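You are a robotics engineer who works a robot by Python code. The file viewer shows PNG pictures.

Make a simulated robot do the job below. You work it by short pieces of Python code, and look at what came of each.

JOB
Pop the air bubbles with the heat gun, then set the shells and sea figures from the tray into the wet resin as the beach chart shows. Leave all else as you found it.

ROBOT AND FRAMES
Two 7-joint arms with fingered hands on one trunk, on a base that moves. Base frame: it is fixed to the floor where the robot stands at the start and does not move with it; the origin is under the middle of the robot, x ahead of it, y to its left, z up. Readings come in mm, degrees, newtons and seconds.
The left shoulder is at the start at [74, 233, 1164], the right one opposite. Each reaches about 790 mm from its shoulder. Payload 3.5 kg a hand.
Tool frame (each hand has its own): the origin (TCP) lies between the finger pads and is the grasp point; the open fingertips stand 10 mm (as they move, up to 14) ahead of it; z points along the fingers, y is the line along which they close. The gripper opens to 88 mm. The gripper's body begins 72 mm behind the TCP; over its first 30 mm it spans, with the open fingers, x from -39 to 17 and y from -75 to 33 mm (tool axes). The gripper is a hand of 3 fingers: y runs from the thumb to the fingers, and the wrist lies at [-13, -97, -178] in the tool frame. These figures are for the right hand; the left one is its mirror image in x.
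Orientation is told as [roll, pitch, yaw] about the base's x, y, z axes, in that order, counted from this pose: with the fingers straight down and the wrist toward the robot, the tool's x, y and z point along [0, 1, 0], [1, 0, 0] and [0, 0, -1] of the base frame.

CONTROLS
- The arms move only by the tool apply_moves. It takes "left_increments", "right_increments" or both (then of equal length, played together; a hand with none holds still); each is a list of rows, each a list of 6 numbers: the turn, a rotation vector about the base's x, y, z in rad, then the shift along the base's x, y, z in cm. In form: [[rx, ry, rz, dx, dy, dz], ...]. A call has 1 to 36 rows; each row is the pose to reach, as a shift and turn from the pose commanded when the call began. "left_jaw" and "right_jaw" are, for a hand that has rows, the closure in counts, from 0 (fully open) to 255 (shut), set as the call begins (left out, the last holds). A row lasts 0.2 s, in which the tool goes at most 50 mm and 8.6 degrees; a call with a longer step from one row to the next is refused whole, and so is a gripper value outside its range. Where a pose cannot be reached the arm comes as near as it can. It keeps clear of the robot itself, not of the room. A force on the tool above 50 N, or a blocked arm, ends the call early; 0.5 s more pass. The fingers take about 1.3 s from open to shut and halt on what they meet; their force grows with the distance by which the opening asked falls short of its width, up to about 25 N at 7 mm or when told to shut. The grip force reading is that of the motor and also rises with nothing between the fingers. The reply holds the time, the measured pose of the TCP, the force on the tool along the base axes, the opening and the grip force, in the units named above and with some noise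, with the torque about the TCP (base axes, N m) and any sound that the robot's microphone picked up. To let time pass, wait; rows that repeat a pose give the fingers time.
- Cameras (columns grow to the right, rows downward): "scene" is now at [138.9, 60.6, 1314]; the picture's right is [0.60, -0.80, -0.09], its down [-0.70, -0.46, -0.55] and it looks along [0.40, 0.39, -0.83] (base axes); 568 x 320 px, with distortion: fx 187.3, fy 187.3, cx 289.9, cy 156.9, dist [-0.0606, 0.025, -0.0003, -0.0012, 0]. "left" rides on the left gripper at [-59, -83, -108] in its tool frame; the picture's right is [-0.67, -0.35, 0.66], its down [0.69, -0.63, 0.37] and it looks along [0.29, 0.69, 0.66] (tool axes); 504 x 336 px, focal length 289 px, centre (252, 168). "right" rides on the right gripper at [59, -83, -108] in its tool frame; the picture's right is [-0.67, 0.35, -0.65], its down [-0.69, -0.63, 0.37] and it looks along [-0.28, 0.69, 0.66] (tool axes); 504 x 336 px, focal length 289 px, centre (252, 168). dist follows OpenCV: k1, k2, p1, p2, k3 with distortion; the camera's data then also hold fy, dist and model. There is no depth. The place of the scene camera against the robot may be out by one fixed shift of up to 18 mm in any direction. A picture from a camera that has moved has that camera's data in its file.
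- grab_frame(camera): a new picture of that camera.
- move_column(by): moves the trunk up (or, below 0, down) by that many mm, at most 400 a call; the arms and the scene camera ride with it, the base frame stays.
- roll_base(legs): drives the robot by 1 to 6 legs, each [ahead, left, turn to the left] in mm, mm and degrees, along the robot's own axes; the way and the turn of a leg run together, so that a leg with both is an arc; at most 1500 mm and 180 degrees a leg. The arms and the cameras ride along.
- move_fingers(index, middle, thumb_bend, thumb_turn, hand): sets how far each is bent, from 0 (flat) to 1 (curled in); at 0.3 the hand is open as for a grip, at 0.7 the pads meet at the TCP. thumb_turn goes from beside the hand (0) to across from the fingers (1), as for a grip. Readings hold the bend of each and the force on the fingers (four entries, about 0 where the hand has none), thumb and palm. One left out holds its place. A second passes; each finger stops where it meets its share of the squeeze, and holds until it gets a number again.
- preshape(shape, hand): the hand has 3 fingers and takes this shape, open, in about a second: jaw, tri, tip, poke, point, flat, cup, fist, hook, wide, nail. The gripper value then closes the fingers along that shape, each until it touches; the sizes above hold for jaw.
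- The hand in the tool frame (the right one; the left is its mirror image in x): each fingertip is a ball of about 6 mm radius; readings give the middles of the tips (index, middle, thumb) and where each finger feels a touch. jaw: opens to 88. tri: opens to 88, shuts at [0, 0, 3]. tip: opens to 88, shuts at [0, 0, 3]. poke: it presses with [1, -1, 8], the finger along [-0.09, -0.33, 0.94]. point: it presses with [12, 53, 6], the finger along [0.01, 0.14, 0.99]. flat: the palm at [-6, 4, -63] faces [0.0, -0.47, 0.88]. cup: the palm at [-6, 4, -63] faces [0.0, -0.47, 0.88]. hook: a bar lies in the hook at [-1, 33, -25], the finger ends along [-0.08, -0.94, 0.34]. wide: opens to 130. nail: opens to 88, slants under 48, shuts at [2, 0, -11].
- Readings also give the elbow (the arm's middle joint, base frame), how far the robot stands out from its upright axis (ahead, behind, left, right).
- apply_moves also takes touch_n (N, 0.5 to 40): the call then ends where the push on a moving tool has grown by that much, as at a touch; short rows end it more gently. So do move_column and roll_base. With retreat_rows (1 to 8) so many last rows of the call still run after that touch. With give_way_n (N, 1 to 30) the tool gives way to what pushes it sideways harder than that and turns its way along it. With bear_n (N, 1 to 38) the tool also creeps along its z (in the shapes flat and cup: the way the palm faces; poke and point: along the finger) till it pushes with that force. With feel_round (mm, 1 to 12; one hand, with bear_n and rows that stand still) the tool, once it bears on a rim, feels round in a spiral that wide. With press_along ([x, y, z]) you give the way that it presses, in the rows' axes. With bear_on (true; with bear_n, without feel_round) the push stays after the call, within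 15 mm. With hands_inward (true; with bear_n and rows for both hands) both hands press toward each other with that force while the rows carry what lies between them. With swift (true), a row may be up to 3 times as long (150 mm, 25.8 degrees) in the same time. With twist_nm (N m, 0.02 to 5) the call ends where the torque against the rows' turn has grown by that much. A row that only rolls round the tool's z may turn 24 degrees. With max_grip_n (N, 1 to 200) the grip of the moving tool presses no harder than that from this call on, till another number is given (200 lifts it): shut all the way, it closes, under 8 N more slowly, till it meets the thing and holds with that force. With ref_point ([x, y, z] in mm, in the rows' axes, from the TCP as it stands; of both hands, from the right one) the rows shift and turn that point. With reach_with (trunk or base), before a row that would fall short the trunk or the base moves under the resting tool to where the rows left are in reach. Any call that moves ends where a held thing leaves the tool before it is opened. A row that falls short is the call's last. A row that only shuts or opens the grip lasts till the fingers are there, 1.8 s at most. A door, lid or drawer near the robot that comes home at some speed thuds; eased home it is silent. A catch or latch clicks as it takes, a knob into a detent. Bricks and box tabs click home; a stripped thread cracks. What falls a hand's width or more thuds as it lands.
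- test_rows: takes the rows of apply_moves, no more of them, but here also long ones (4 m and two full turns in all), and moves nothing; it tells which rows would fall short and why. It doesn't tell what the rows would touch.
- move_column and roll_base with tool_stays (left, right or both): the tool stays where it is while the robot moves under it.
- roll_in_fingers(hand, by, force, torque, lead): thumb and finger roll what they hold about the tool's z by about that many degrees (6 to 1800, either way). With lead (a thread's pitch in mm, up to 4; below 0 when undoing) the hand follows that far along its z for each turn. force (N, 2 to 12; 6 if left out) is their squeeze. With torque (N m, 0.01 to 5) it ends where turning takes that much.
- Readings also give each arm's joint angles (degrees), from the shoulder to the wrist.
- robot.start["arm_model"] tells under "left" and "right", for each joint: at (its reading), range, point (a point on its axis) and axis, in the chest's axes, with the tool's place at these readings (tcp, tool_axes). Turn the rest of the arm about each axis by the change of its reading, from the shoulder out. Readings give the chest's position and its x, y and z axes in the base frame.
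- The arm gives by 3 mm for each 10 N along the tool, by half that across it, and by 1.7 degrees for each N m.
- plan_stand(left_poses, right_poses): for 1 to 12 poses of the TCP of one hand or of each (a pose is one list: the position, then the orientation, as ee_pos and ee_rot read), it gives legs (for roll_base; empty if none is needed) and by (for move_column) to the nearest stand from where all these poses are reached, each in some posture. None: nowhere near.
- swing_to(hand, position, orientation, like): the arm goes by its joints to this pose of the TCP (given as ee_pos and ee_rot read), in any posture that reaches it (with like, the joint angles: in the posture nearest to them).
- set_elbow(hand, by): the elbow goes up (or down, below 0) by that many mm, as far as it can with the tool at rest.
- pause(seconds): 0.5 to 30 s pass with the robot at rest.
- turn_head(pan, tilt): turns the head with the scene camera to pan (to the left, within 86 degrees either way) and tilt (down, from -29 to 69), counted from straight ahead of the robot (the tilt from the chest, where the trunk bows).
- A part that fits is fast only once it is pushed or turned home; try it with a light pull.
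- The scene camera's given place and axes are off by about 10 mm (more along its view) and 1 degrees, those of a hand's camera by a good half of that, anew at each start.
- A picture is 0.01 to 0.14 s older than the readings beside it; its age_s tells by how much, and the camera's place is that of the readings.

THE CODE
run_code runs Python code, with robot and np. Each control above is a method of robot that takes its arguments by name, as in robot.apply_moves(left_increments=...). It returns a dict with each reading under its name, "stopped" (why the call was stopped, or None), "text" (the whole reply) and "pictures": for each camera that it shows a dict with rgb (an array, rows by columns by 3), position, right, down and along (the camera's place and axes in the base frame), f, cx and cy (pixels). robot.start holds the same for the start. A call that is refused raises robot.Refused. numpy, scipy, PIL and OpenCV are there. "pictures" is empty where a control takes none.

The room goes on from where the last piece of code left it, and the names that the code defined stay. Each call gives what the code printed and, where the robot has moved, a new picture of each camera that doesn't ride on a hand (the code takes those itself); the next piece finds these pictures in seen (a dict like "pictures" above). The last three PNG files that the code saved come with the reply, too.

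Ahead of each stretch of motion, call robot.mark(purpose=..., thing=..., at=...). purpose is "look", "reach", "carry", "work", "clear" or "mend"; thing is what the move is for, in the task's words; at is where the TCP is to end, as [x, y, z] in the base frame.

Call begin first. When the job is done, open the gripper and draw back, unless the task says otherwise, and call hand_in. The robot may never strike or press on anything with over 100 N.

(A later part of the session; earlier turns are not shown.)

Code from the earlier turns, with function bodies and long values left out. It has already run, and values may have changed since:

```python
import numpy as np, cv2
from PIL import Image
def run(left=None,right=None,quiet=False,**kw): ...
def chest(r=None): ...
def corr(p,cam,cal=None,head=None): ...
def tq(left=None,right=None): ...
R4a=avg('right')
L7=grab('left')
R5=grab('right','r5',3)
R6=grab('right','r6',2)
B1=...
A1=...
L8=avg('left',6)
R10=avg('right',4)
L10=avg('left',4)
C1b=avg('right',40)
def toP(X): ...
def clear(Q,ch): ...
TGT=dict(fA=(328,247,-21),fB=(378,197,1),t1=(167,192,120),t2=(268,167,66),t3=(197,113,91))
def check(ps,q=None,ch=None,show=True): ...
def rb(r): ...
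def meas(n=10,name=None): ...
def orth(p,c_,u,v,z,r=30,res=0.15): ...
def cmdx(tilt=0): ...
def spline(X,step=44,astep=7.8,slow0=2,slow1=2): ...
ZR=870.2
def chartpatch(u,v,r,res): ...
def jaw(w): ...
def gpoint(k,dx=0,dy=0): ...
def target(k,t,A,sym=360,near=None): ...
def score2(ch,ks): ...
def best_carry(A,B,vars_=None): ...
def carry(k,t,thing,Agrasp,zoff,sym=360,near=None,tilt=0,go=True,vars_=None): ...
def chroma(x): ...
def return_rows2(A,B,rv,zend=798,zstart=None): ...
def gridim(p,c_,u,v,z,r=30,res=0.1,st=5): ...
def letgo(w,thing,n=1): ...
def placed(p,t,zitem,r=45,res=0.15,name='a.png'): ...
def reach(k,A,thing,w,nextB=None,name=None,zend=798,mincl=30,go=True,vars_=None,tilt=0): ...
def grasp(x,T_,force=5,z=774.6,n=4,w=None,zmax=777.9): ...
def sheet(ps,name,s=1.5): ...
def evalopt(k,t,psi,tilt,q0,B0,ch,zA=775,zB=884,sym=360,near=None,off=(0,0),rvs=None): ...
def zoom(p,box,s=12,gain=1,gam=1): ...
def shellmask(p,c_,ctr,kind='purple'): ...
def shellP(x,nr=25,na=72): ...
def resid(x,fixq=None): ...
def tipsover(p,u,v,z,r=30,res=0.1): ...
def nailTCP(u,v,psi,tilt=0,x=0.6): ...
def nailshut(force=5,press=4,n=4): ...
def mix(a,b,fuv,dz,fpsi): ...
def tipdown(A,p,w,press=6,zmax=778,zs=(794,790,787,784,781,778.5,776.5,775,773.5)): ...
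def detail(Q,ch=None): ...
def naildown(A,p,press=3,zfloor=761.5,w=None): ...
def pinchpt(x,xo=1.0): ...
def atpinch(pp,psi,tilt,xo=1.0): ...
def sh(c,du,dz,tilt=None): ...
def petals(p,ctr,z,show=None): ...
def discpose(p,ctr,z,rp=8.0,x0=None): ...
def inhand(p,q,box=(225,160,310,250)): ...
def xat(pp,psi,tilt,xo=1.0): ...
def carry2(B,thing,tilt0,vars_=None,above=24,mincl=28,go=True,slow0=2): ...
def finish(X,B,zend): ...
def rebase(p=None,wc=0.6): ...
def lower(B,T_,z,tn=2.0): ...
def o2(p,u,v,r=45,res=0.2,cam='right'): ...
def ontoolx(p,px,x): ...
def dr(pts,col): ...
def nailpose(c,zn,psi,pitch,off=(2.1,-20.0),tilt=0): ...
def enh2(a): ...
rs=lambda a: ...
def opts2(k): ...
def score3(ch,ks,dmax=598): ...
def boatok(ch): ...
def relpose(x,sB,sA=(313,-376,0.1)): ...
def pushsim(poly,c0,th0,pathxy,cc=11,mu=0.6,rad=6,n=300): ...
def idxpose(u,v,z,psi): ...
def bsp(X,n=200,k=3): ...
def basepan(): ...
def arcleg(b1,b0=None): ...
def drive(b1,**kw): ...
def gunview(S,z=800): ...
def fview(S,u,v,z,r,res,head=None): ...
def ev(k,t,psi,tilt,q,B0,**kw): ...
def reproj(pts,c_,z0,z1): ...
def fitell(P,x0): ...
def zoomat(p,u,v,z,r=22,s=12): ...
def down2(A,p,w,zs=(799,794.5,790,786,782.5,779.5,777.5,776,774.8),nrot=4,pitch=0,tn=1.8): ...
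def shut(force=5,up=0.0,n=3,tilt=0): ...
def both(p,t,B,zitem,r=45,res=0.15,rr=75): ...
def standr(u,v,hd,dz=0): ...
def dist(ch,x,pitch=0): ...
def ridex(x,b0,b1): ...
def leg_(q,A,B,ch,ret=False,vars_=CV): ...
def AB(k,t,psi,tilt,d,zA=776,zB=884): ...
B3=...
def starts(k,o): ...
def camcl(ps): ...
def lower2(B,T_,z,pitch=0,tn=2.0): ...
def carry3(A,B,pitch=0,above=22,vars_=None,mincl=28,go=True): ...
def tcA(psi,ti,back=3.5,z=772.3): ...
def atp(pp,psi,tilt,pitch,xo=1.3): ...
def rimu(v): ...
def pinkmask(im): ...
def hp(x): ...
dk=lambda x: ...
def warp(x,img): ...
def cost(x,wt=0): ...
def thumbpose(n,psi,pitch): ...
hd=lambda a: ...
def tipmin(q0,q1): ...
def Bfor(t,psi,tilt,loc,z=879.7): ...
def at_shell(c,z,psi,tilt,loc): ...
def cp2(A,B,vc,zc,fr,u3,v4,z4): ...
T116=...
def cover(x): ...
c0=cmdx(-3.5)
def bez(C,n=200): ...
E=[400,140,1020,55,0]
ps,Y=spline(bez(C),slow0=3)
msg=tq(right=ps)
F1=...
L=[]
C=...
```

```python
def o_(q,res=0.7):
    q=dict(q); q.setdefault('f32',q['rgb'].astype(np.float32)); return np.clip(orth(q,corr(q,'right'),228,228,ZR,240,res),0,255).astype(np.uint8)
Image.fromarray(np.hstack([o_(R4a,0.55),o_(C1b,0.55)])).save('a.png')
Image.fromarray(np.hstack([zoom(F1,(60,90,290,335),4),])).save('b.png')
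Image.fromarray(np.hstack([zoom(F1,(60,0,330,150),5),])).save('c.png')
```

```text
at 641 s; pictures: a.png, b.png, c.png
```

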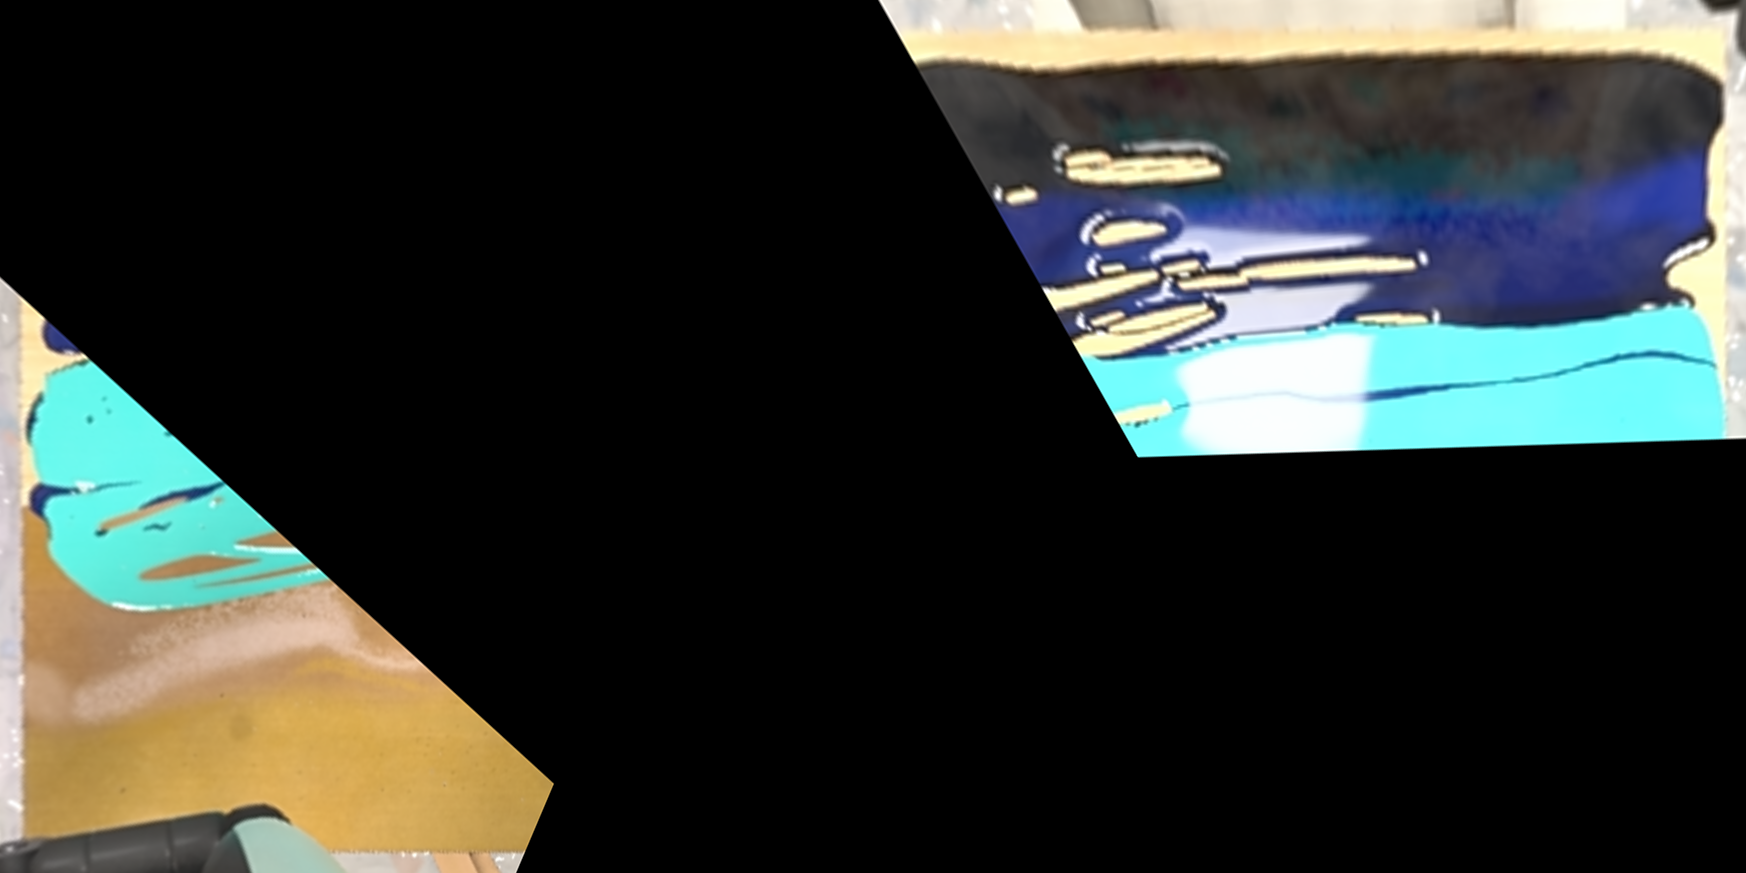

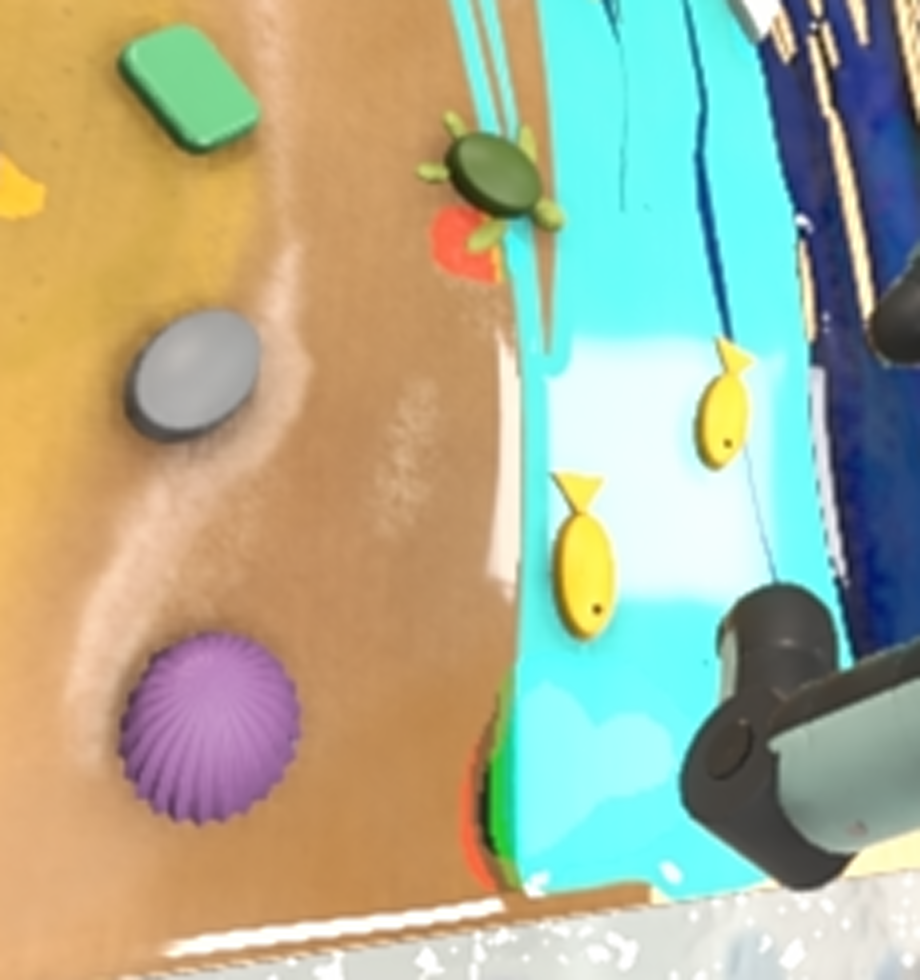

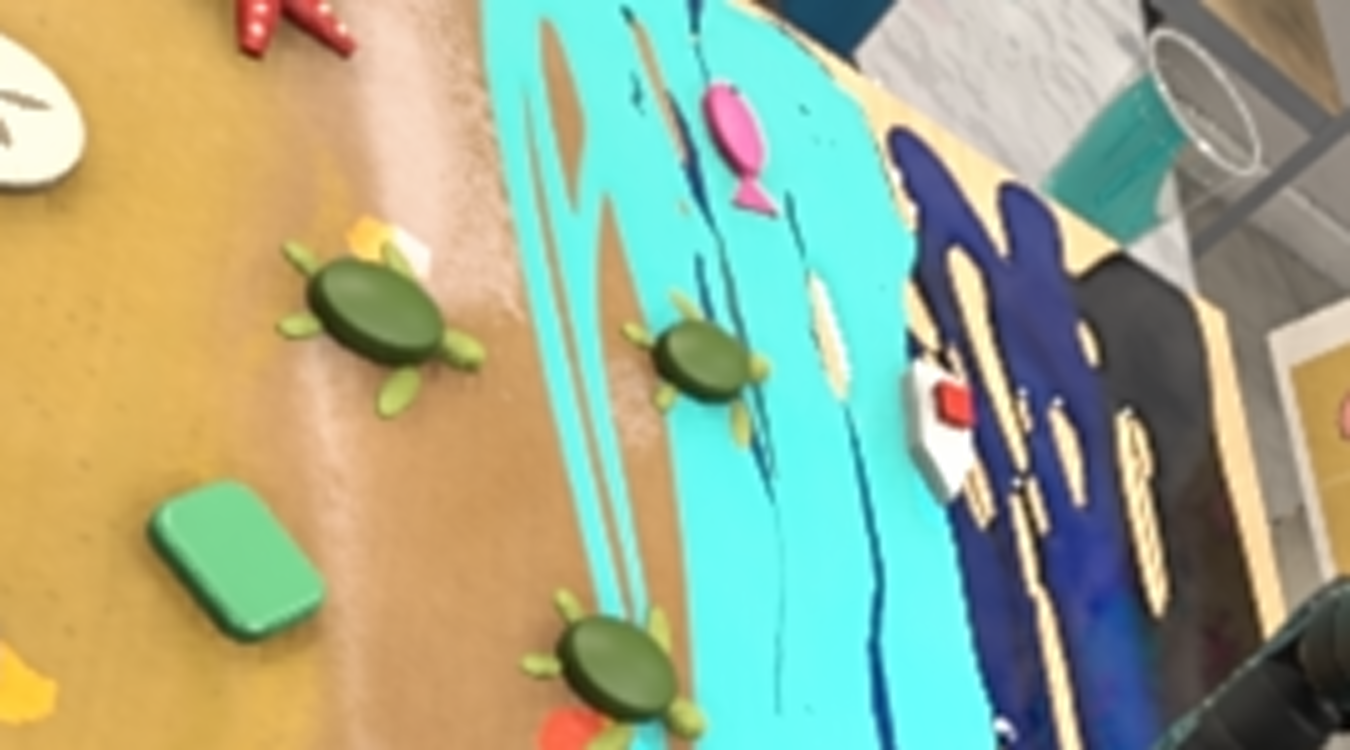

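```python
def ol(q,cam,res=0.55):
    q=dict(q); q.setdefault('f32',q['rgb'].astype(np.float32)); return np.clip(orth(q,corr(q,cam),228,228,ZR,240,res),0,255).astype(np.uint8)
Image.fromarray(np.hstack([ol(L7,'left'),ol(L8,'left')])).save('a.png')
Image.fromarray(np.hstack([ol(R5,'right'),ol(R6,'right')])).save('b.png')
Image.fromarray(np.hstack([ol(L10,'left'),ol(R10,'right')])).save('c.png')
```

```text
at 641 s; pictures: a.png, b.png, c.png
```

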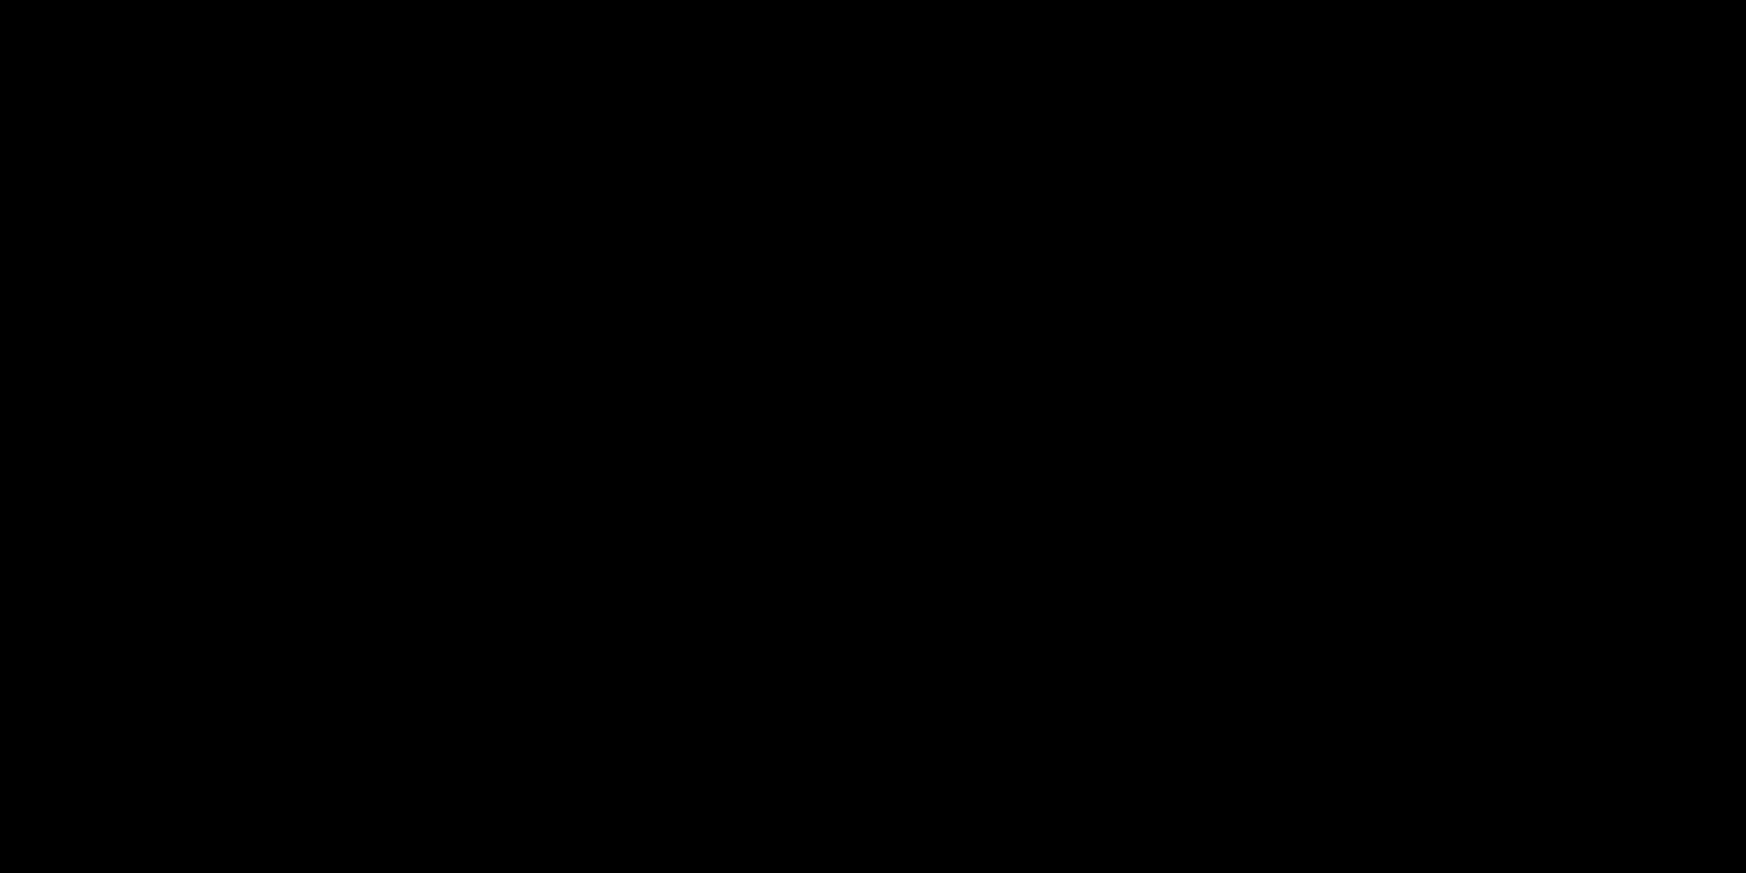

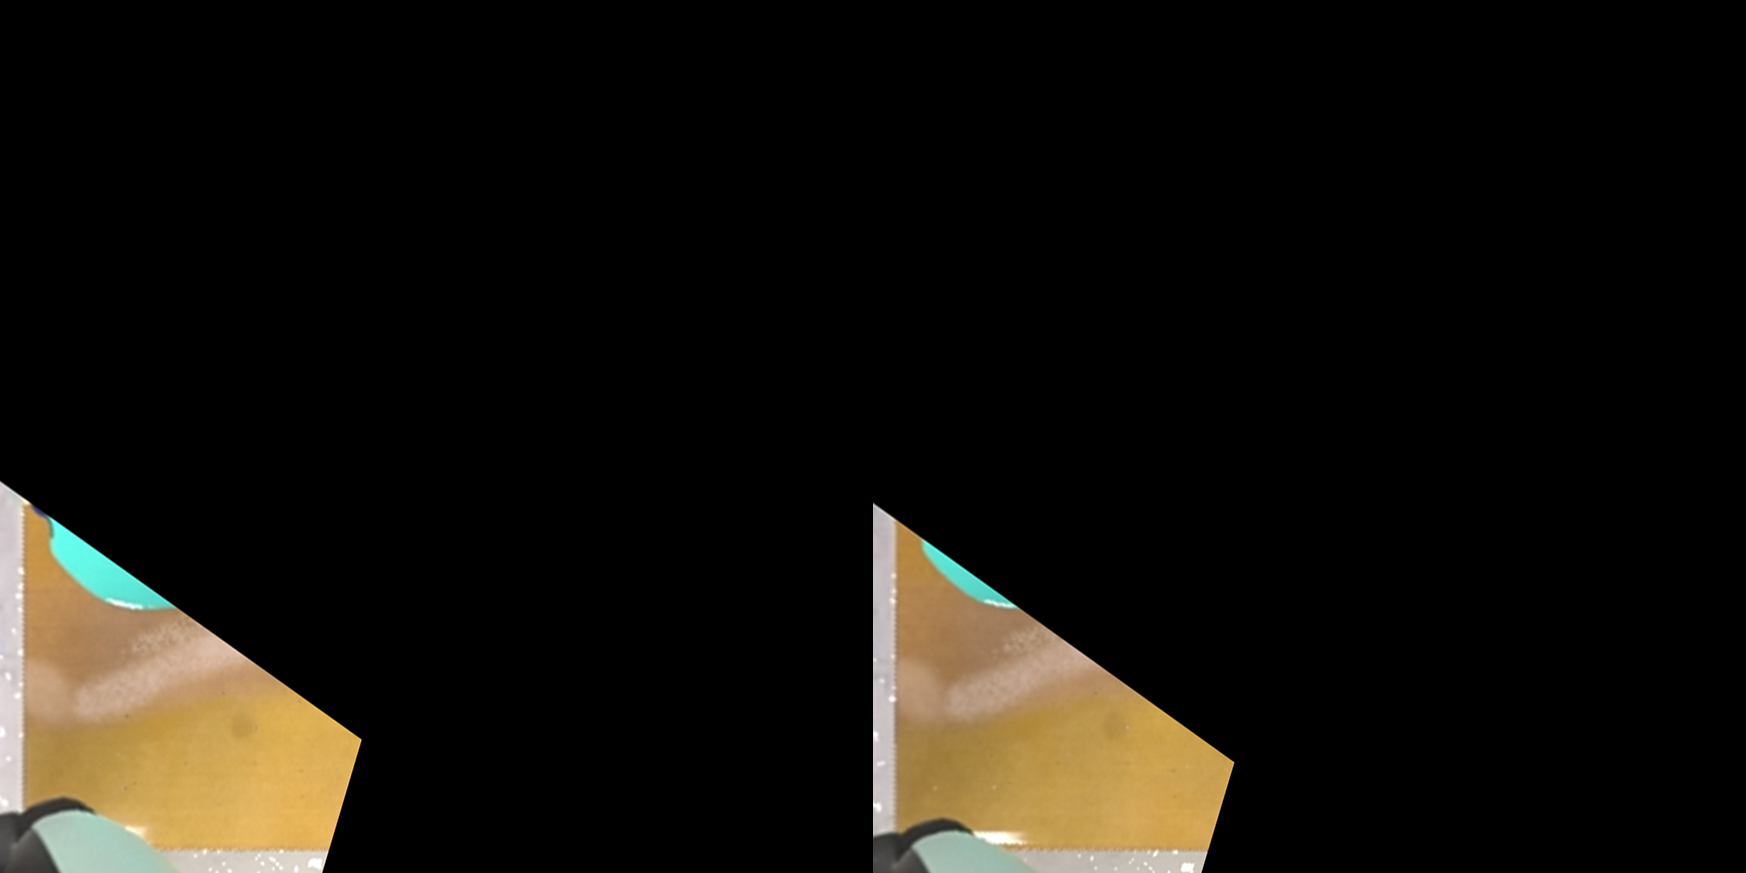

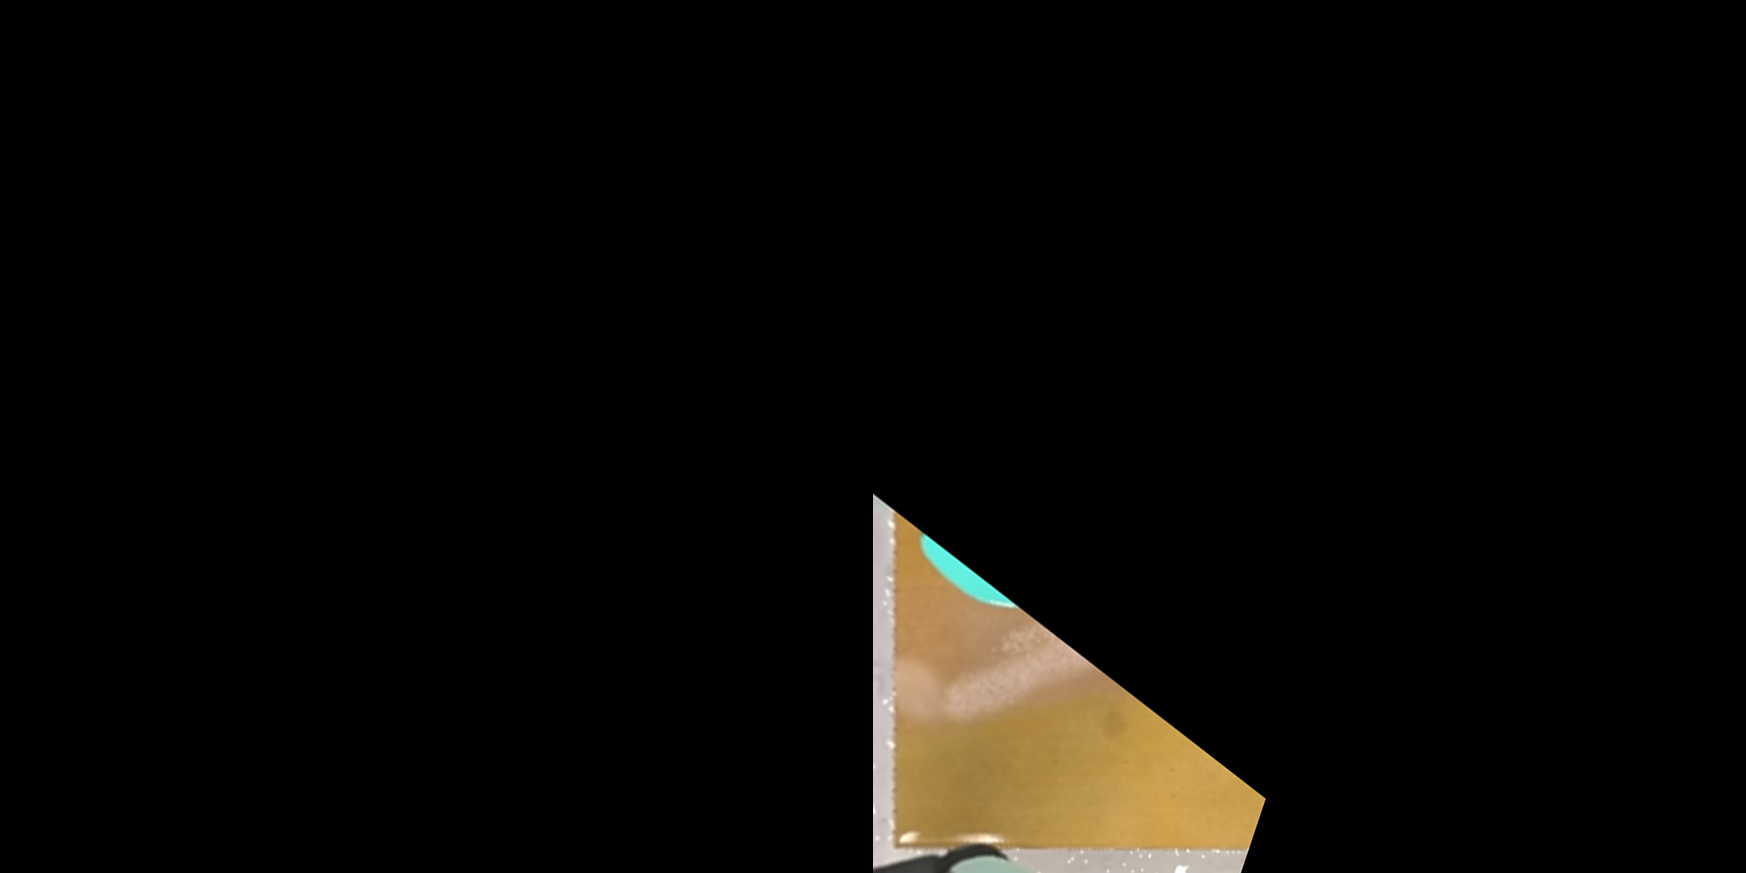

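```python
def ol2(q,u,v,r,res):
    q=dict(q); q.setdefault('f32',q['rgb'].astype(np.float32)); return np.clip(orth(q,corr(q,'right'),u,v,ZR,r,res),0,255)
def enh(a):
    a=a.astype(np.float32); return np.clip(a+2.0*(a-cv2.GaussianBlur(a,(0,0),7)),0,255).astype(np.uint8)
Image.fromarray(np.hstack([enh(ol2(B1,230,150,150,0.33)),enh(ol2(F1,230,150,150,0.33))])).save('a.png')
Image.fromarray(cv2.resize(B1['rgb'],None,fx=3,fy=3,interpolation=cv2.INTER_CUBIC)).save('b.png')
Image.fromarray(np.hstack([enh(ol2(B3,340,300,150,0.33)),enh(ol2(A1,300,300,150,0.33))])).save('c.png')
```

```text
at 641 s; pictures: a.png, b.png, c.png
```

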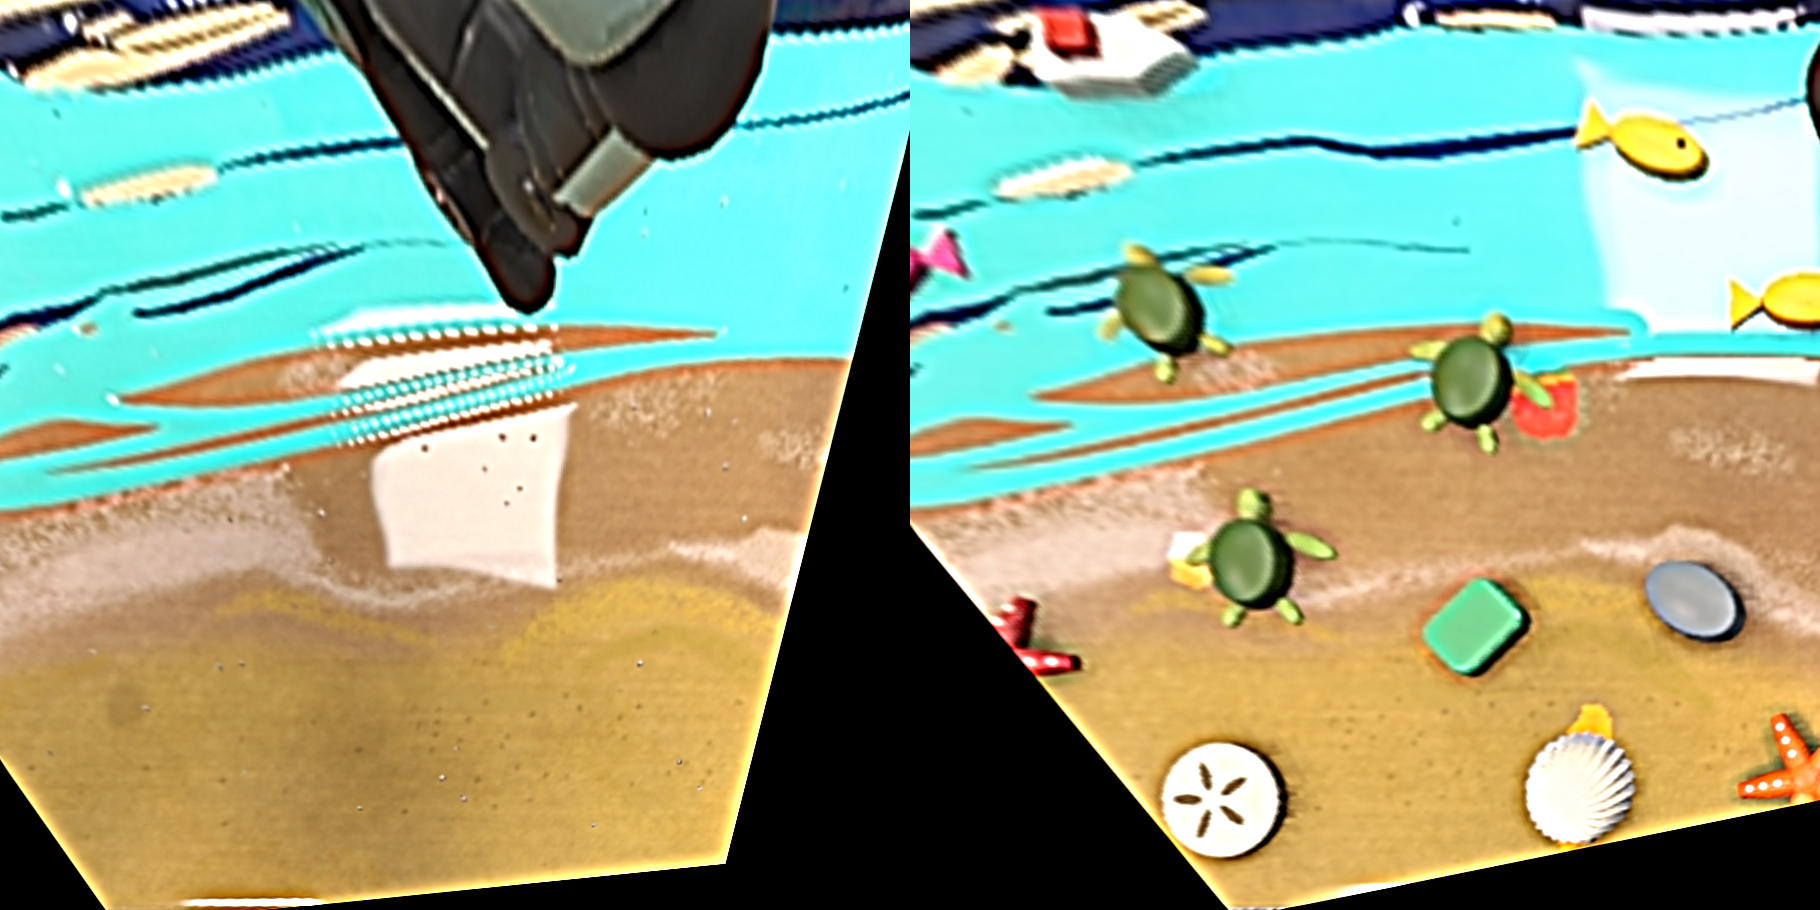

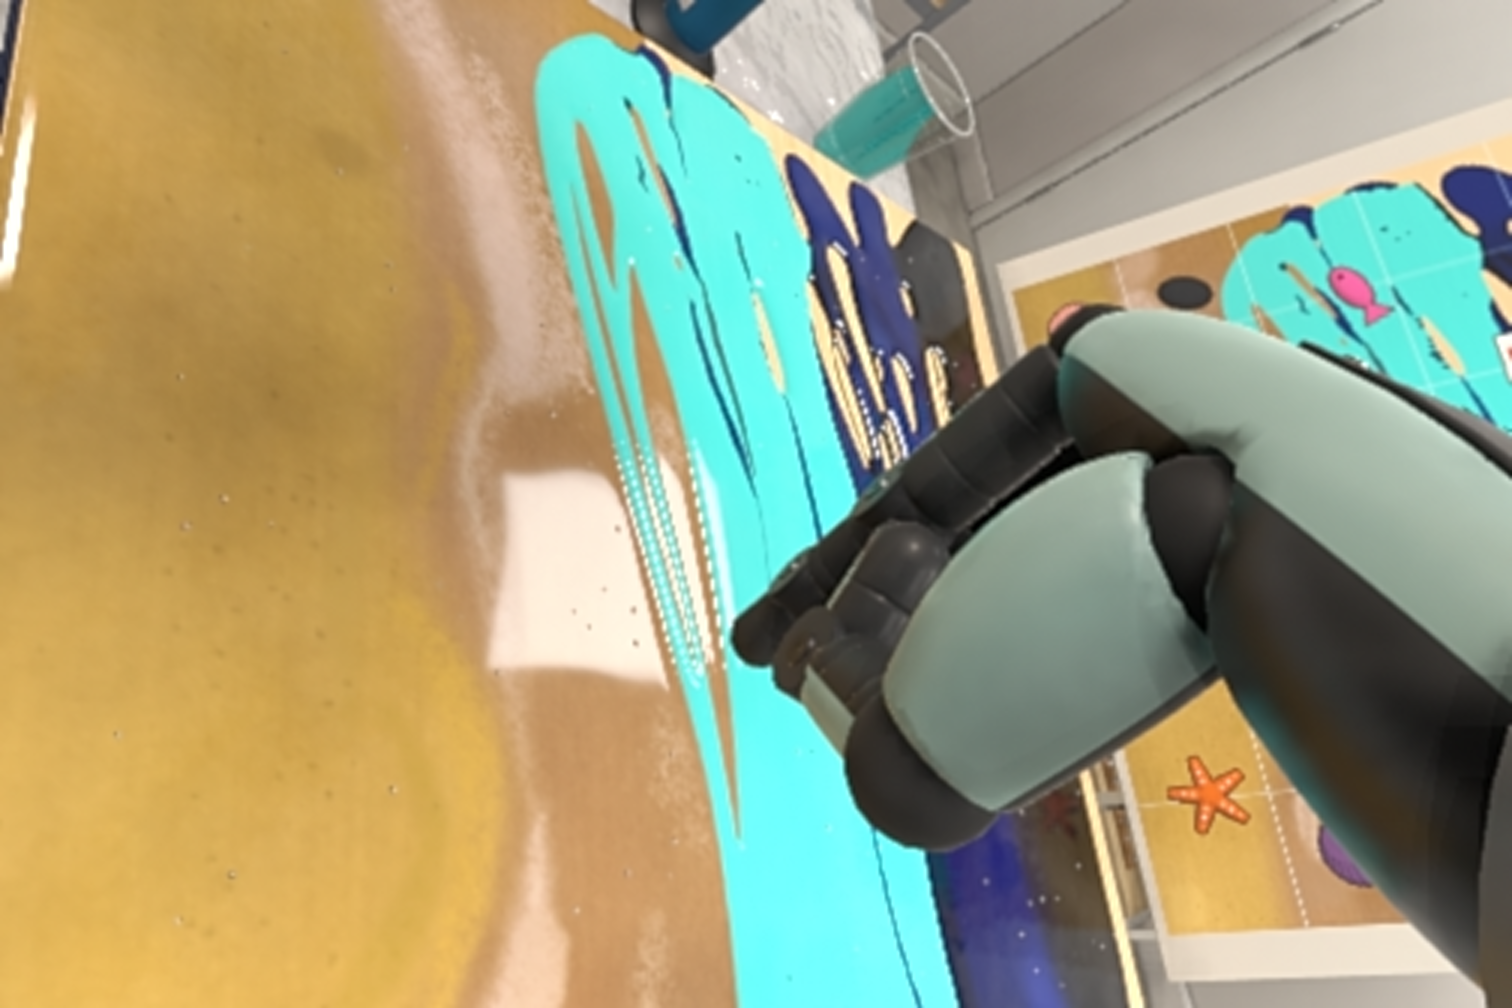

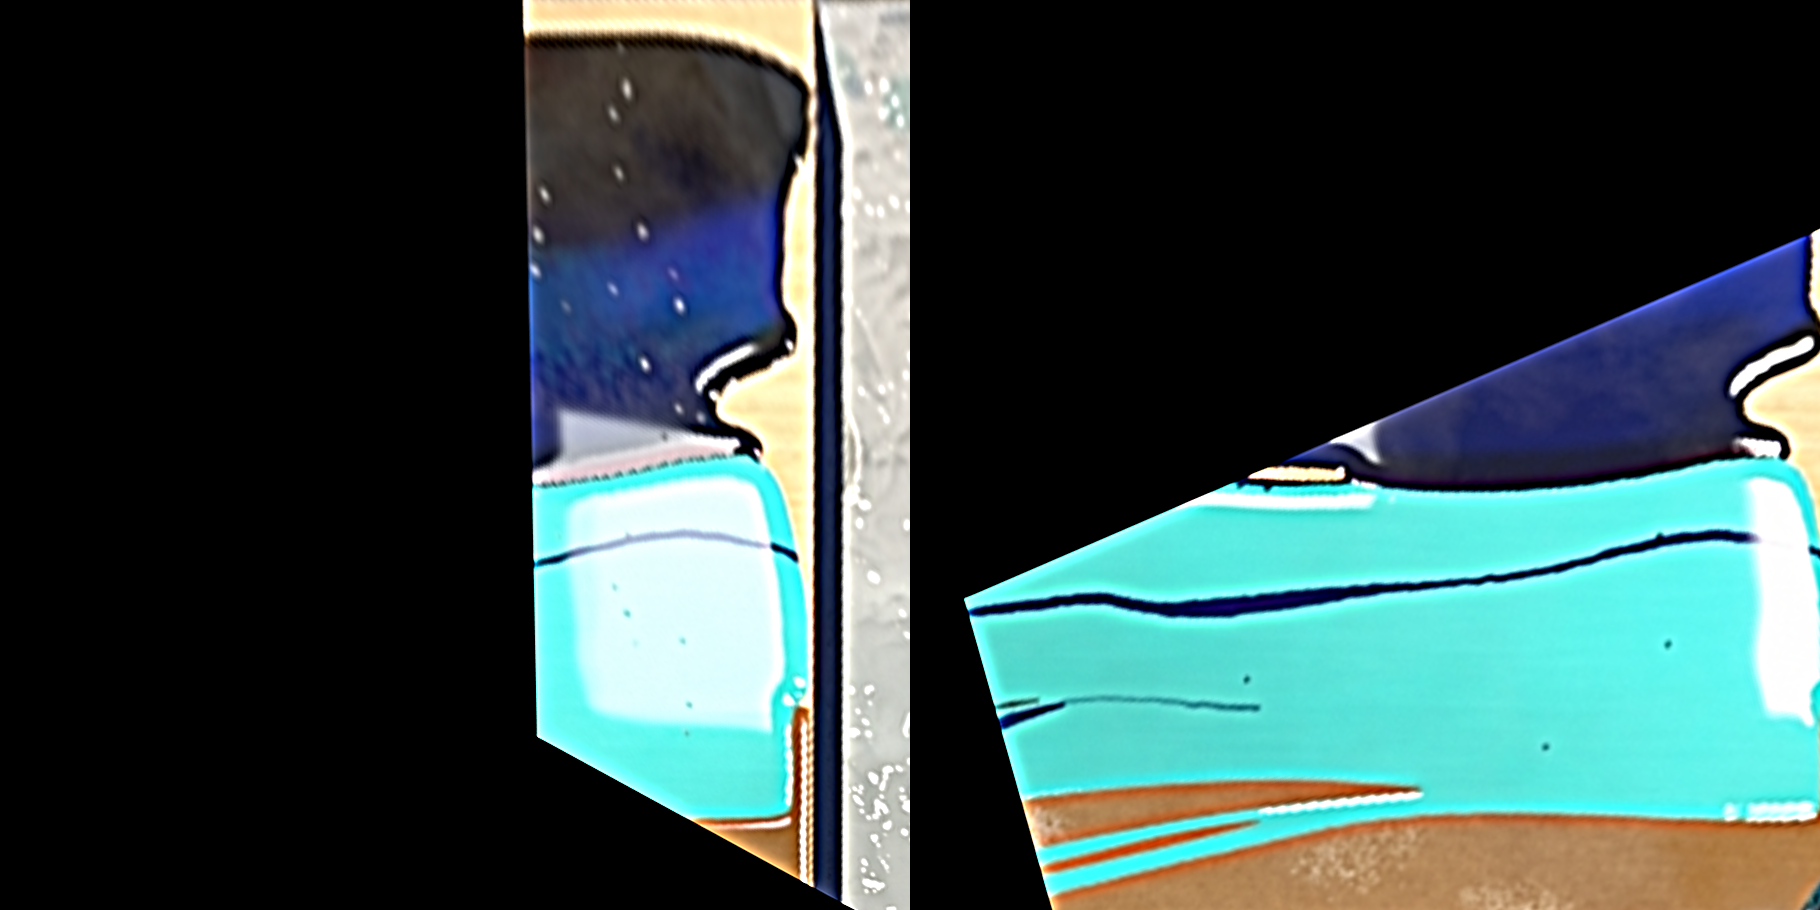

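```python
c0=cmdx(0); best=None
for E2 in ([640,230,985,55,0],[640,240,975,50,0],[650,250,980,60,0],[630,240,990,60,0]):
    ps2,Y2=spline(np.linspace(c0,E2,50)); print(E2,round(cover(E2)[0].mean(),2)); Q2=check(ps2)
E2=[640,240,975,50,0]; ps2,Y2=spline(np.linspace(c0,E2,50)); Q2=check(ps2); msg=tq(right=ps2); print(msg)
if msg.startswith('every') and clear(Q2,chest()).min()>50:
    robot.mark(purpose='clear',thing='resin panel',at=np.round(ps2[-1][0]).tolist())
    r=run(right=ps2,right_jaw=0,quiet=True); rb(r)
    F2=meas(30); print(toP(F2['tcp'][0]).round(1))
    Image.fromarray(cv2.resize(F2['rgb'],None,fx=3,fy=3,interpolation=cv2.INTER_CUBIC)).save('b.png')
    ss=[robot.grab_frame(camera='scene')['pictures']['scene'] for i in range(20)]; SF=dict(ss[-1]); SF['rgb']=np.clip(np.mean([s['rgb'].astype(np.float32) for s in ss],0)+.5,0,255).astype(np.uint8)
    for k in ('position','right','down','along'): SF[k]=np.mean([s[k] for s in ss],0)
    Image.fromarray(cv2.resize(SF['rgb'],None,fx=3,fy=3,interpolation=cv2.INTER_CUBIC)).save('a.png')
    s0=robot.start['pictures']['scene']['rgb']; Image.fromarray(cv2.resize(s0,None,fx=3,fy=3,interpolation=cv2.INTER_CUBIC)).save('c.png')
    print(r['text'])
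```

```text
[640, 230, 985, 55, 0] 0.25
n 9 err 0.0 cl {} mar 9 q2 dq 12 end [ 86. 138. -90. 116. 130. -47.  -3.]
[640, 240, 975, 50, 0] 0.18
n 9 err 0.0 cl {} mar 10 q2 dq 11 end [ 83. 137. -89. 116. 125. -43.   4.]
[650, 250, 980, 60, 0] 0.26
n 9 err 0.0 cl {} mar 12 q2 dq 14 end [ 87. 135. -93. 108. 139. -49. -16.]
[630, 240, 990, 60, 0] 0.32
n 9 err 0.0 cl {} mar 12 q2 dq 13 end [ 86. 135. -89. 112. 136. -50.  -9.]
n 9 err 0.0 cl {} mar 10 q2 dq 11 end [ 83. 137. -89. 116. 125. -43.   4.]
every row is in reach
t 643.5 None at [639.9 240.7 975.1  49.8] rot [-0.1, 0.1, 60.5] F [0.1, 0.9, -0.2] w 76.6 g 0.1 ff [0.0, 0.1, 0.0, 0.0, 0.1, 0.0] 
  tips [-0.3, 49.1, 2.2] [-0.7, -49.5, 1.2] q [ 85. 137. -91. 116. 124. -44.   5.]
[639.8 239.8 974.5]
t: 643.5
left_ee_pos: [-14.1, 9.4, 959.9]
left_ee_rot: [-9.2, -5.1, -29.7]
left_wrist_force: [0.0, 0.0, 0.5]
left_torque: [-0.02, -0.01, 0.04]
left_width: 87.5
left_grasp_force: 0.0
left_shape: jaw
left_bend: [0.3, 0.3, 0.33, 0.97]
left_finger forces: [0.0, 0.0, 0.0, 0.1, 0.0, 0.0]
left_fingertips: [[-4.7, 49.1, 1.8], [9.0, 49.5, 4.0], [0.3, -50.1, 1.0]]
left_joint angles: [103.9, 111.8, -108.8, 90.0, -68.8, 111.5, 43.3]
left_elbow: [-168.8, -172.1, 1190.1]
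right_ee_pos: [890.9, -445.1, 975.1]
right_ee_rot: [-0.1, 0.1, 60.5]
right_wrist_force: [0.1, 0.9, -0.2]
right_torque: [0.03, -0.01, 0.01]
right_width: 76.6
right_grasp_force: 0.1
right_shape: nail
right_bend: [0.32, 0.93, 0.33, 0.97]
right_finger forces: [0.0, 0.1, 0.0, 0.0, 0.1, 0.0]
right_fingertips: [[-0.3, 49.1, 2.2], [-7.1, -2.9, -40.6], [-0.7, -49.5, 1.2]]
right_joint angles: [85.4, 137.3, -90.7, 115.7, 123.7, -44.4, 5.4]
right_elbow: [678.1, -755.2, 1217.1]
right joints allow a turn about the tool's z of: [100.0, -60.0]
trunk travel left (down, up): [-180.0, 275.0]
robot x, y, heading: [242.6, -519.9, 62.3]
stands out: [451.0, 239.0, 635.0, 597.0]
chest position: [257.8, -485.7, 1099.6]
chest axes: [[0.4523, 0.8691, -0.2001], [-0.8871, 0.4616, -0.0001], [0.0923, 0.1775, 0.9798]]
head pan, tilt: [-38.0, 42.0]
at 645 s; pictures: scene, b.png, a.png, c.png
```

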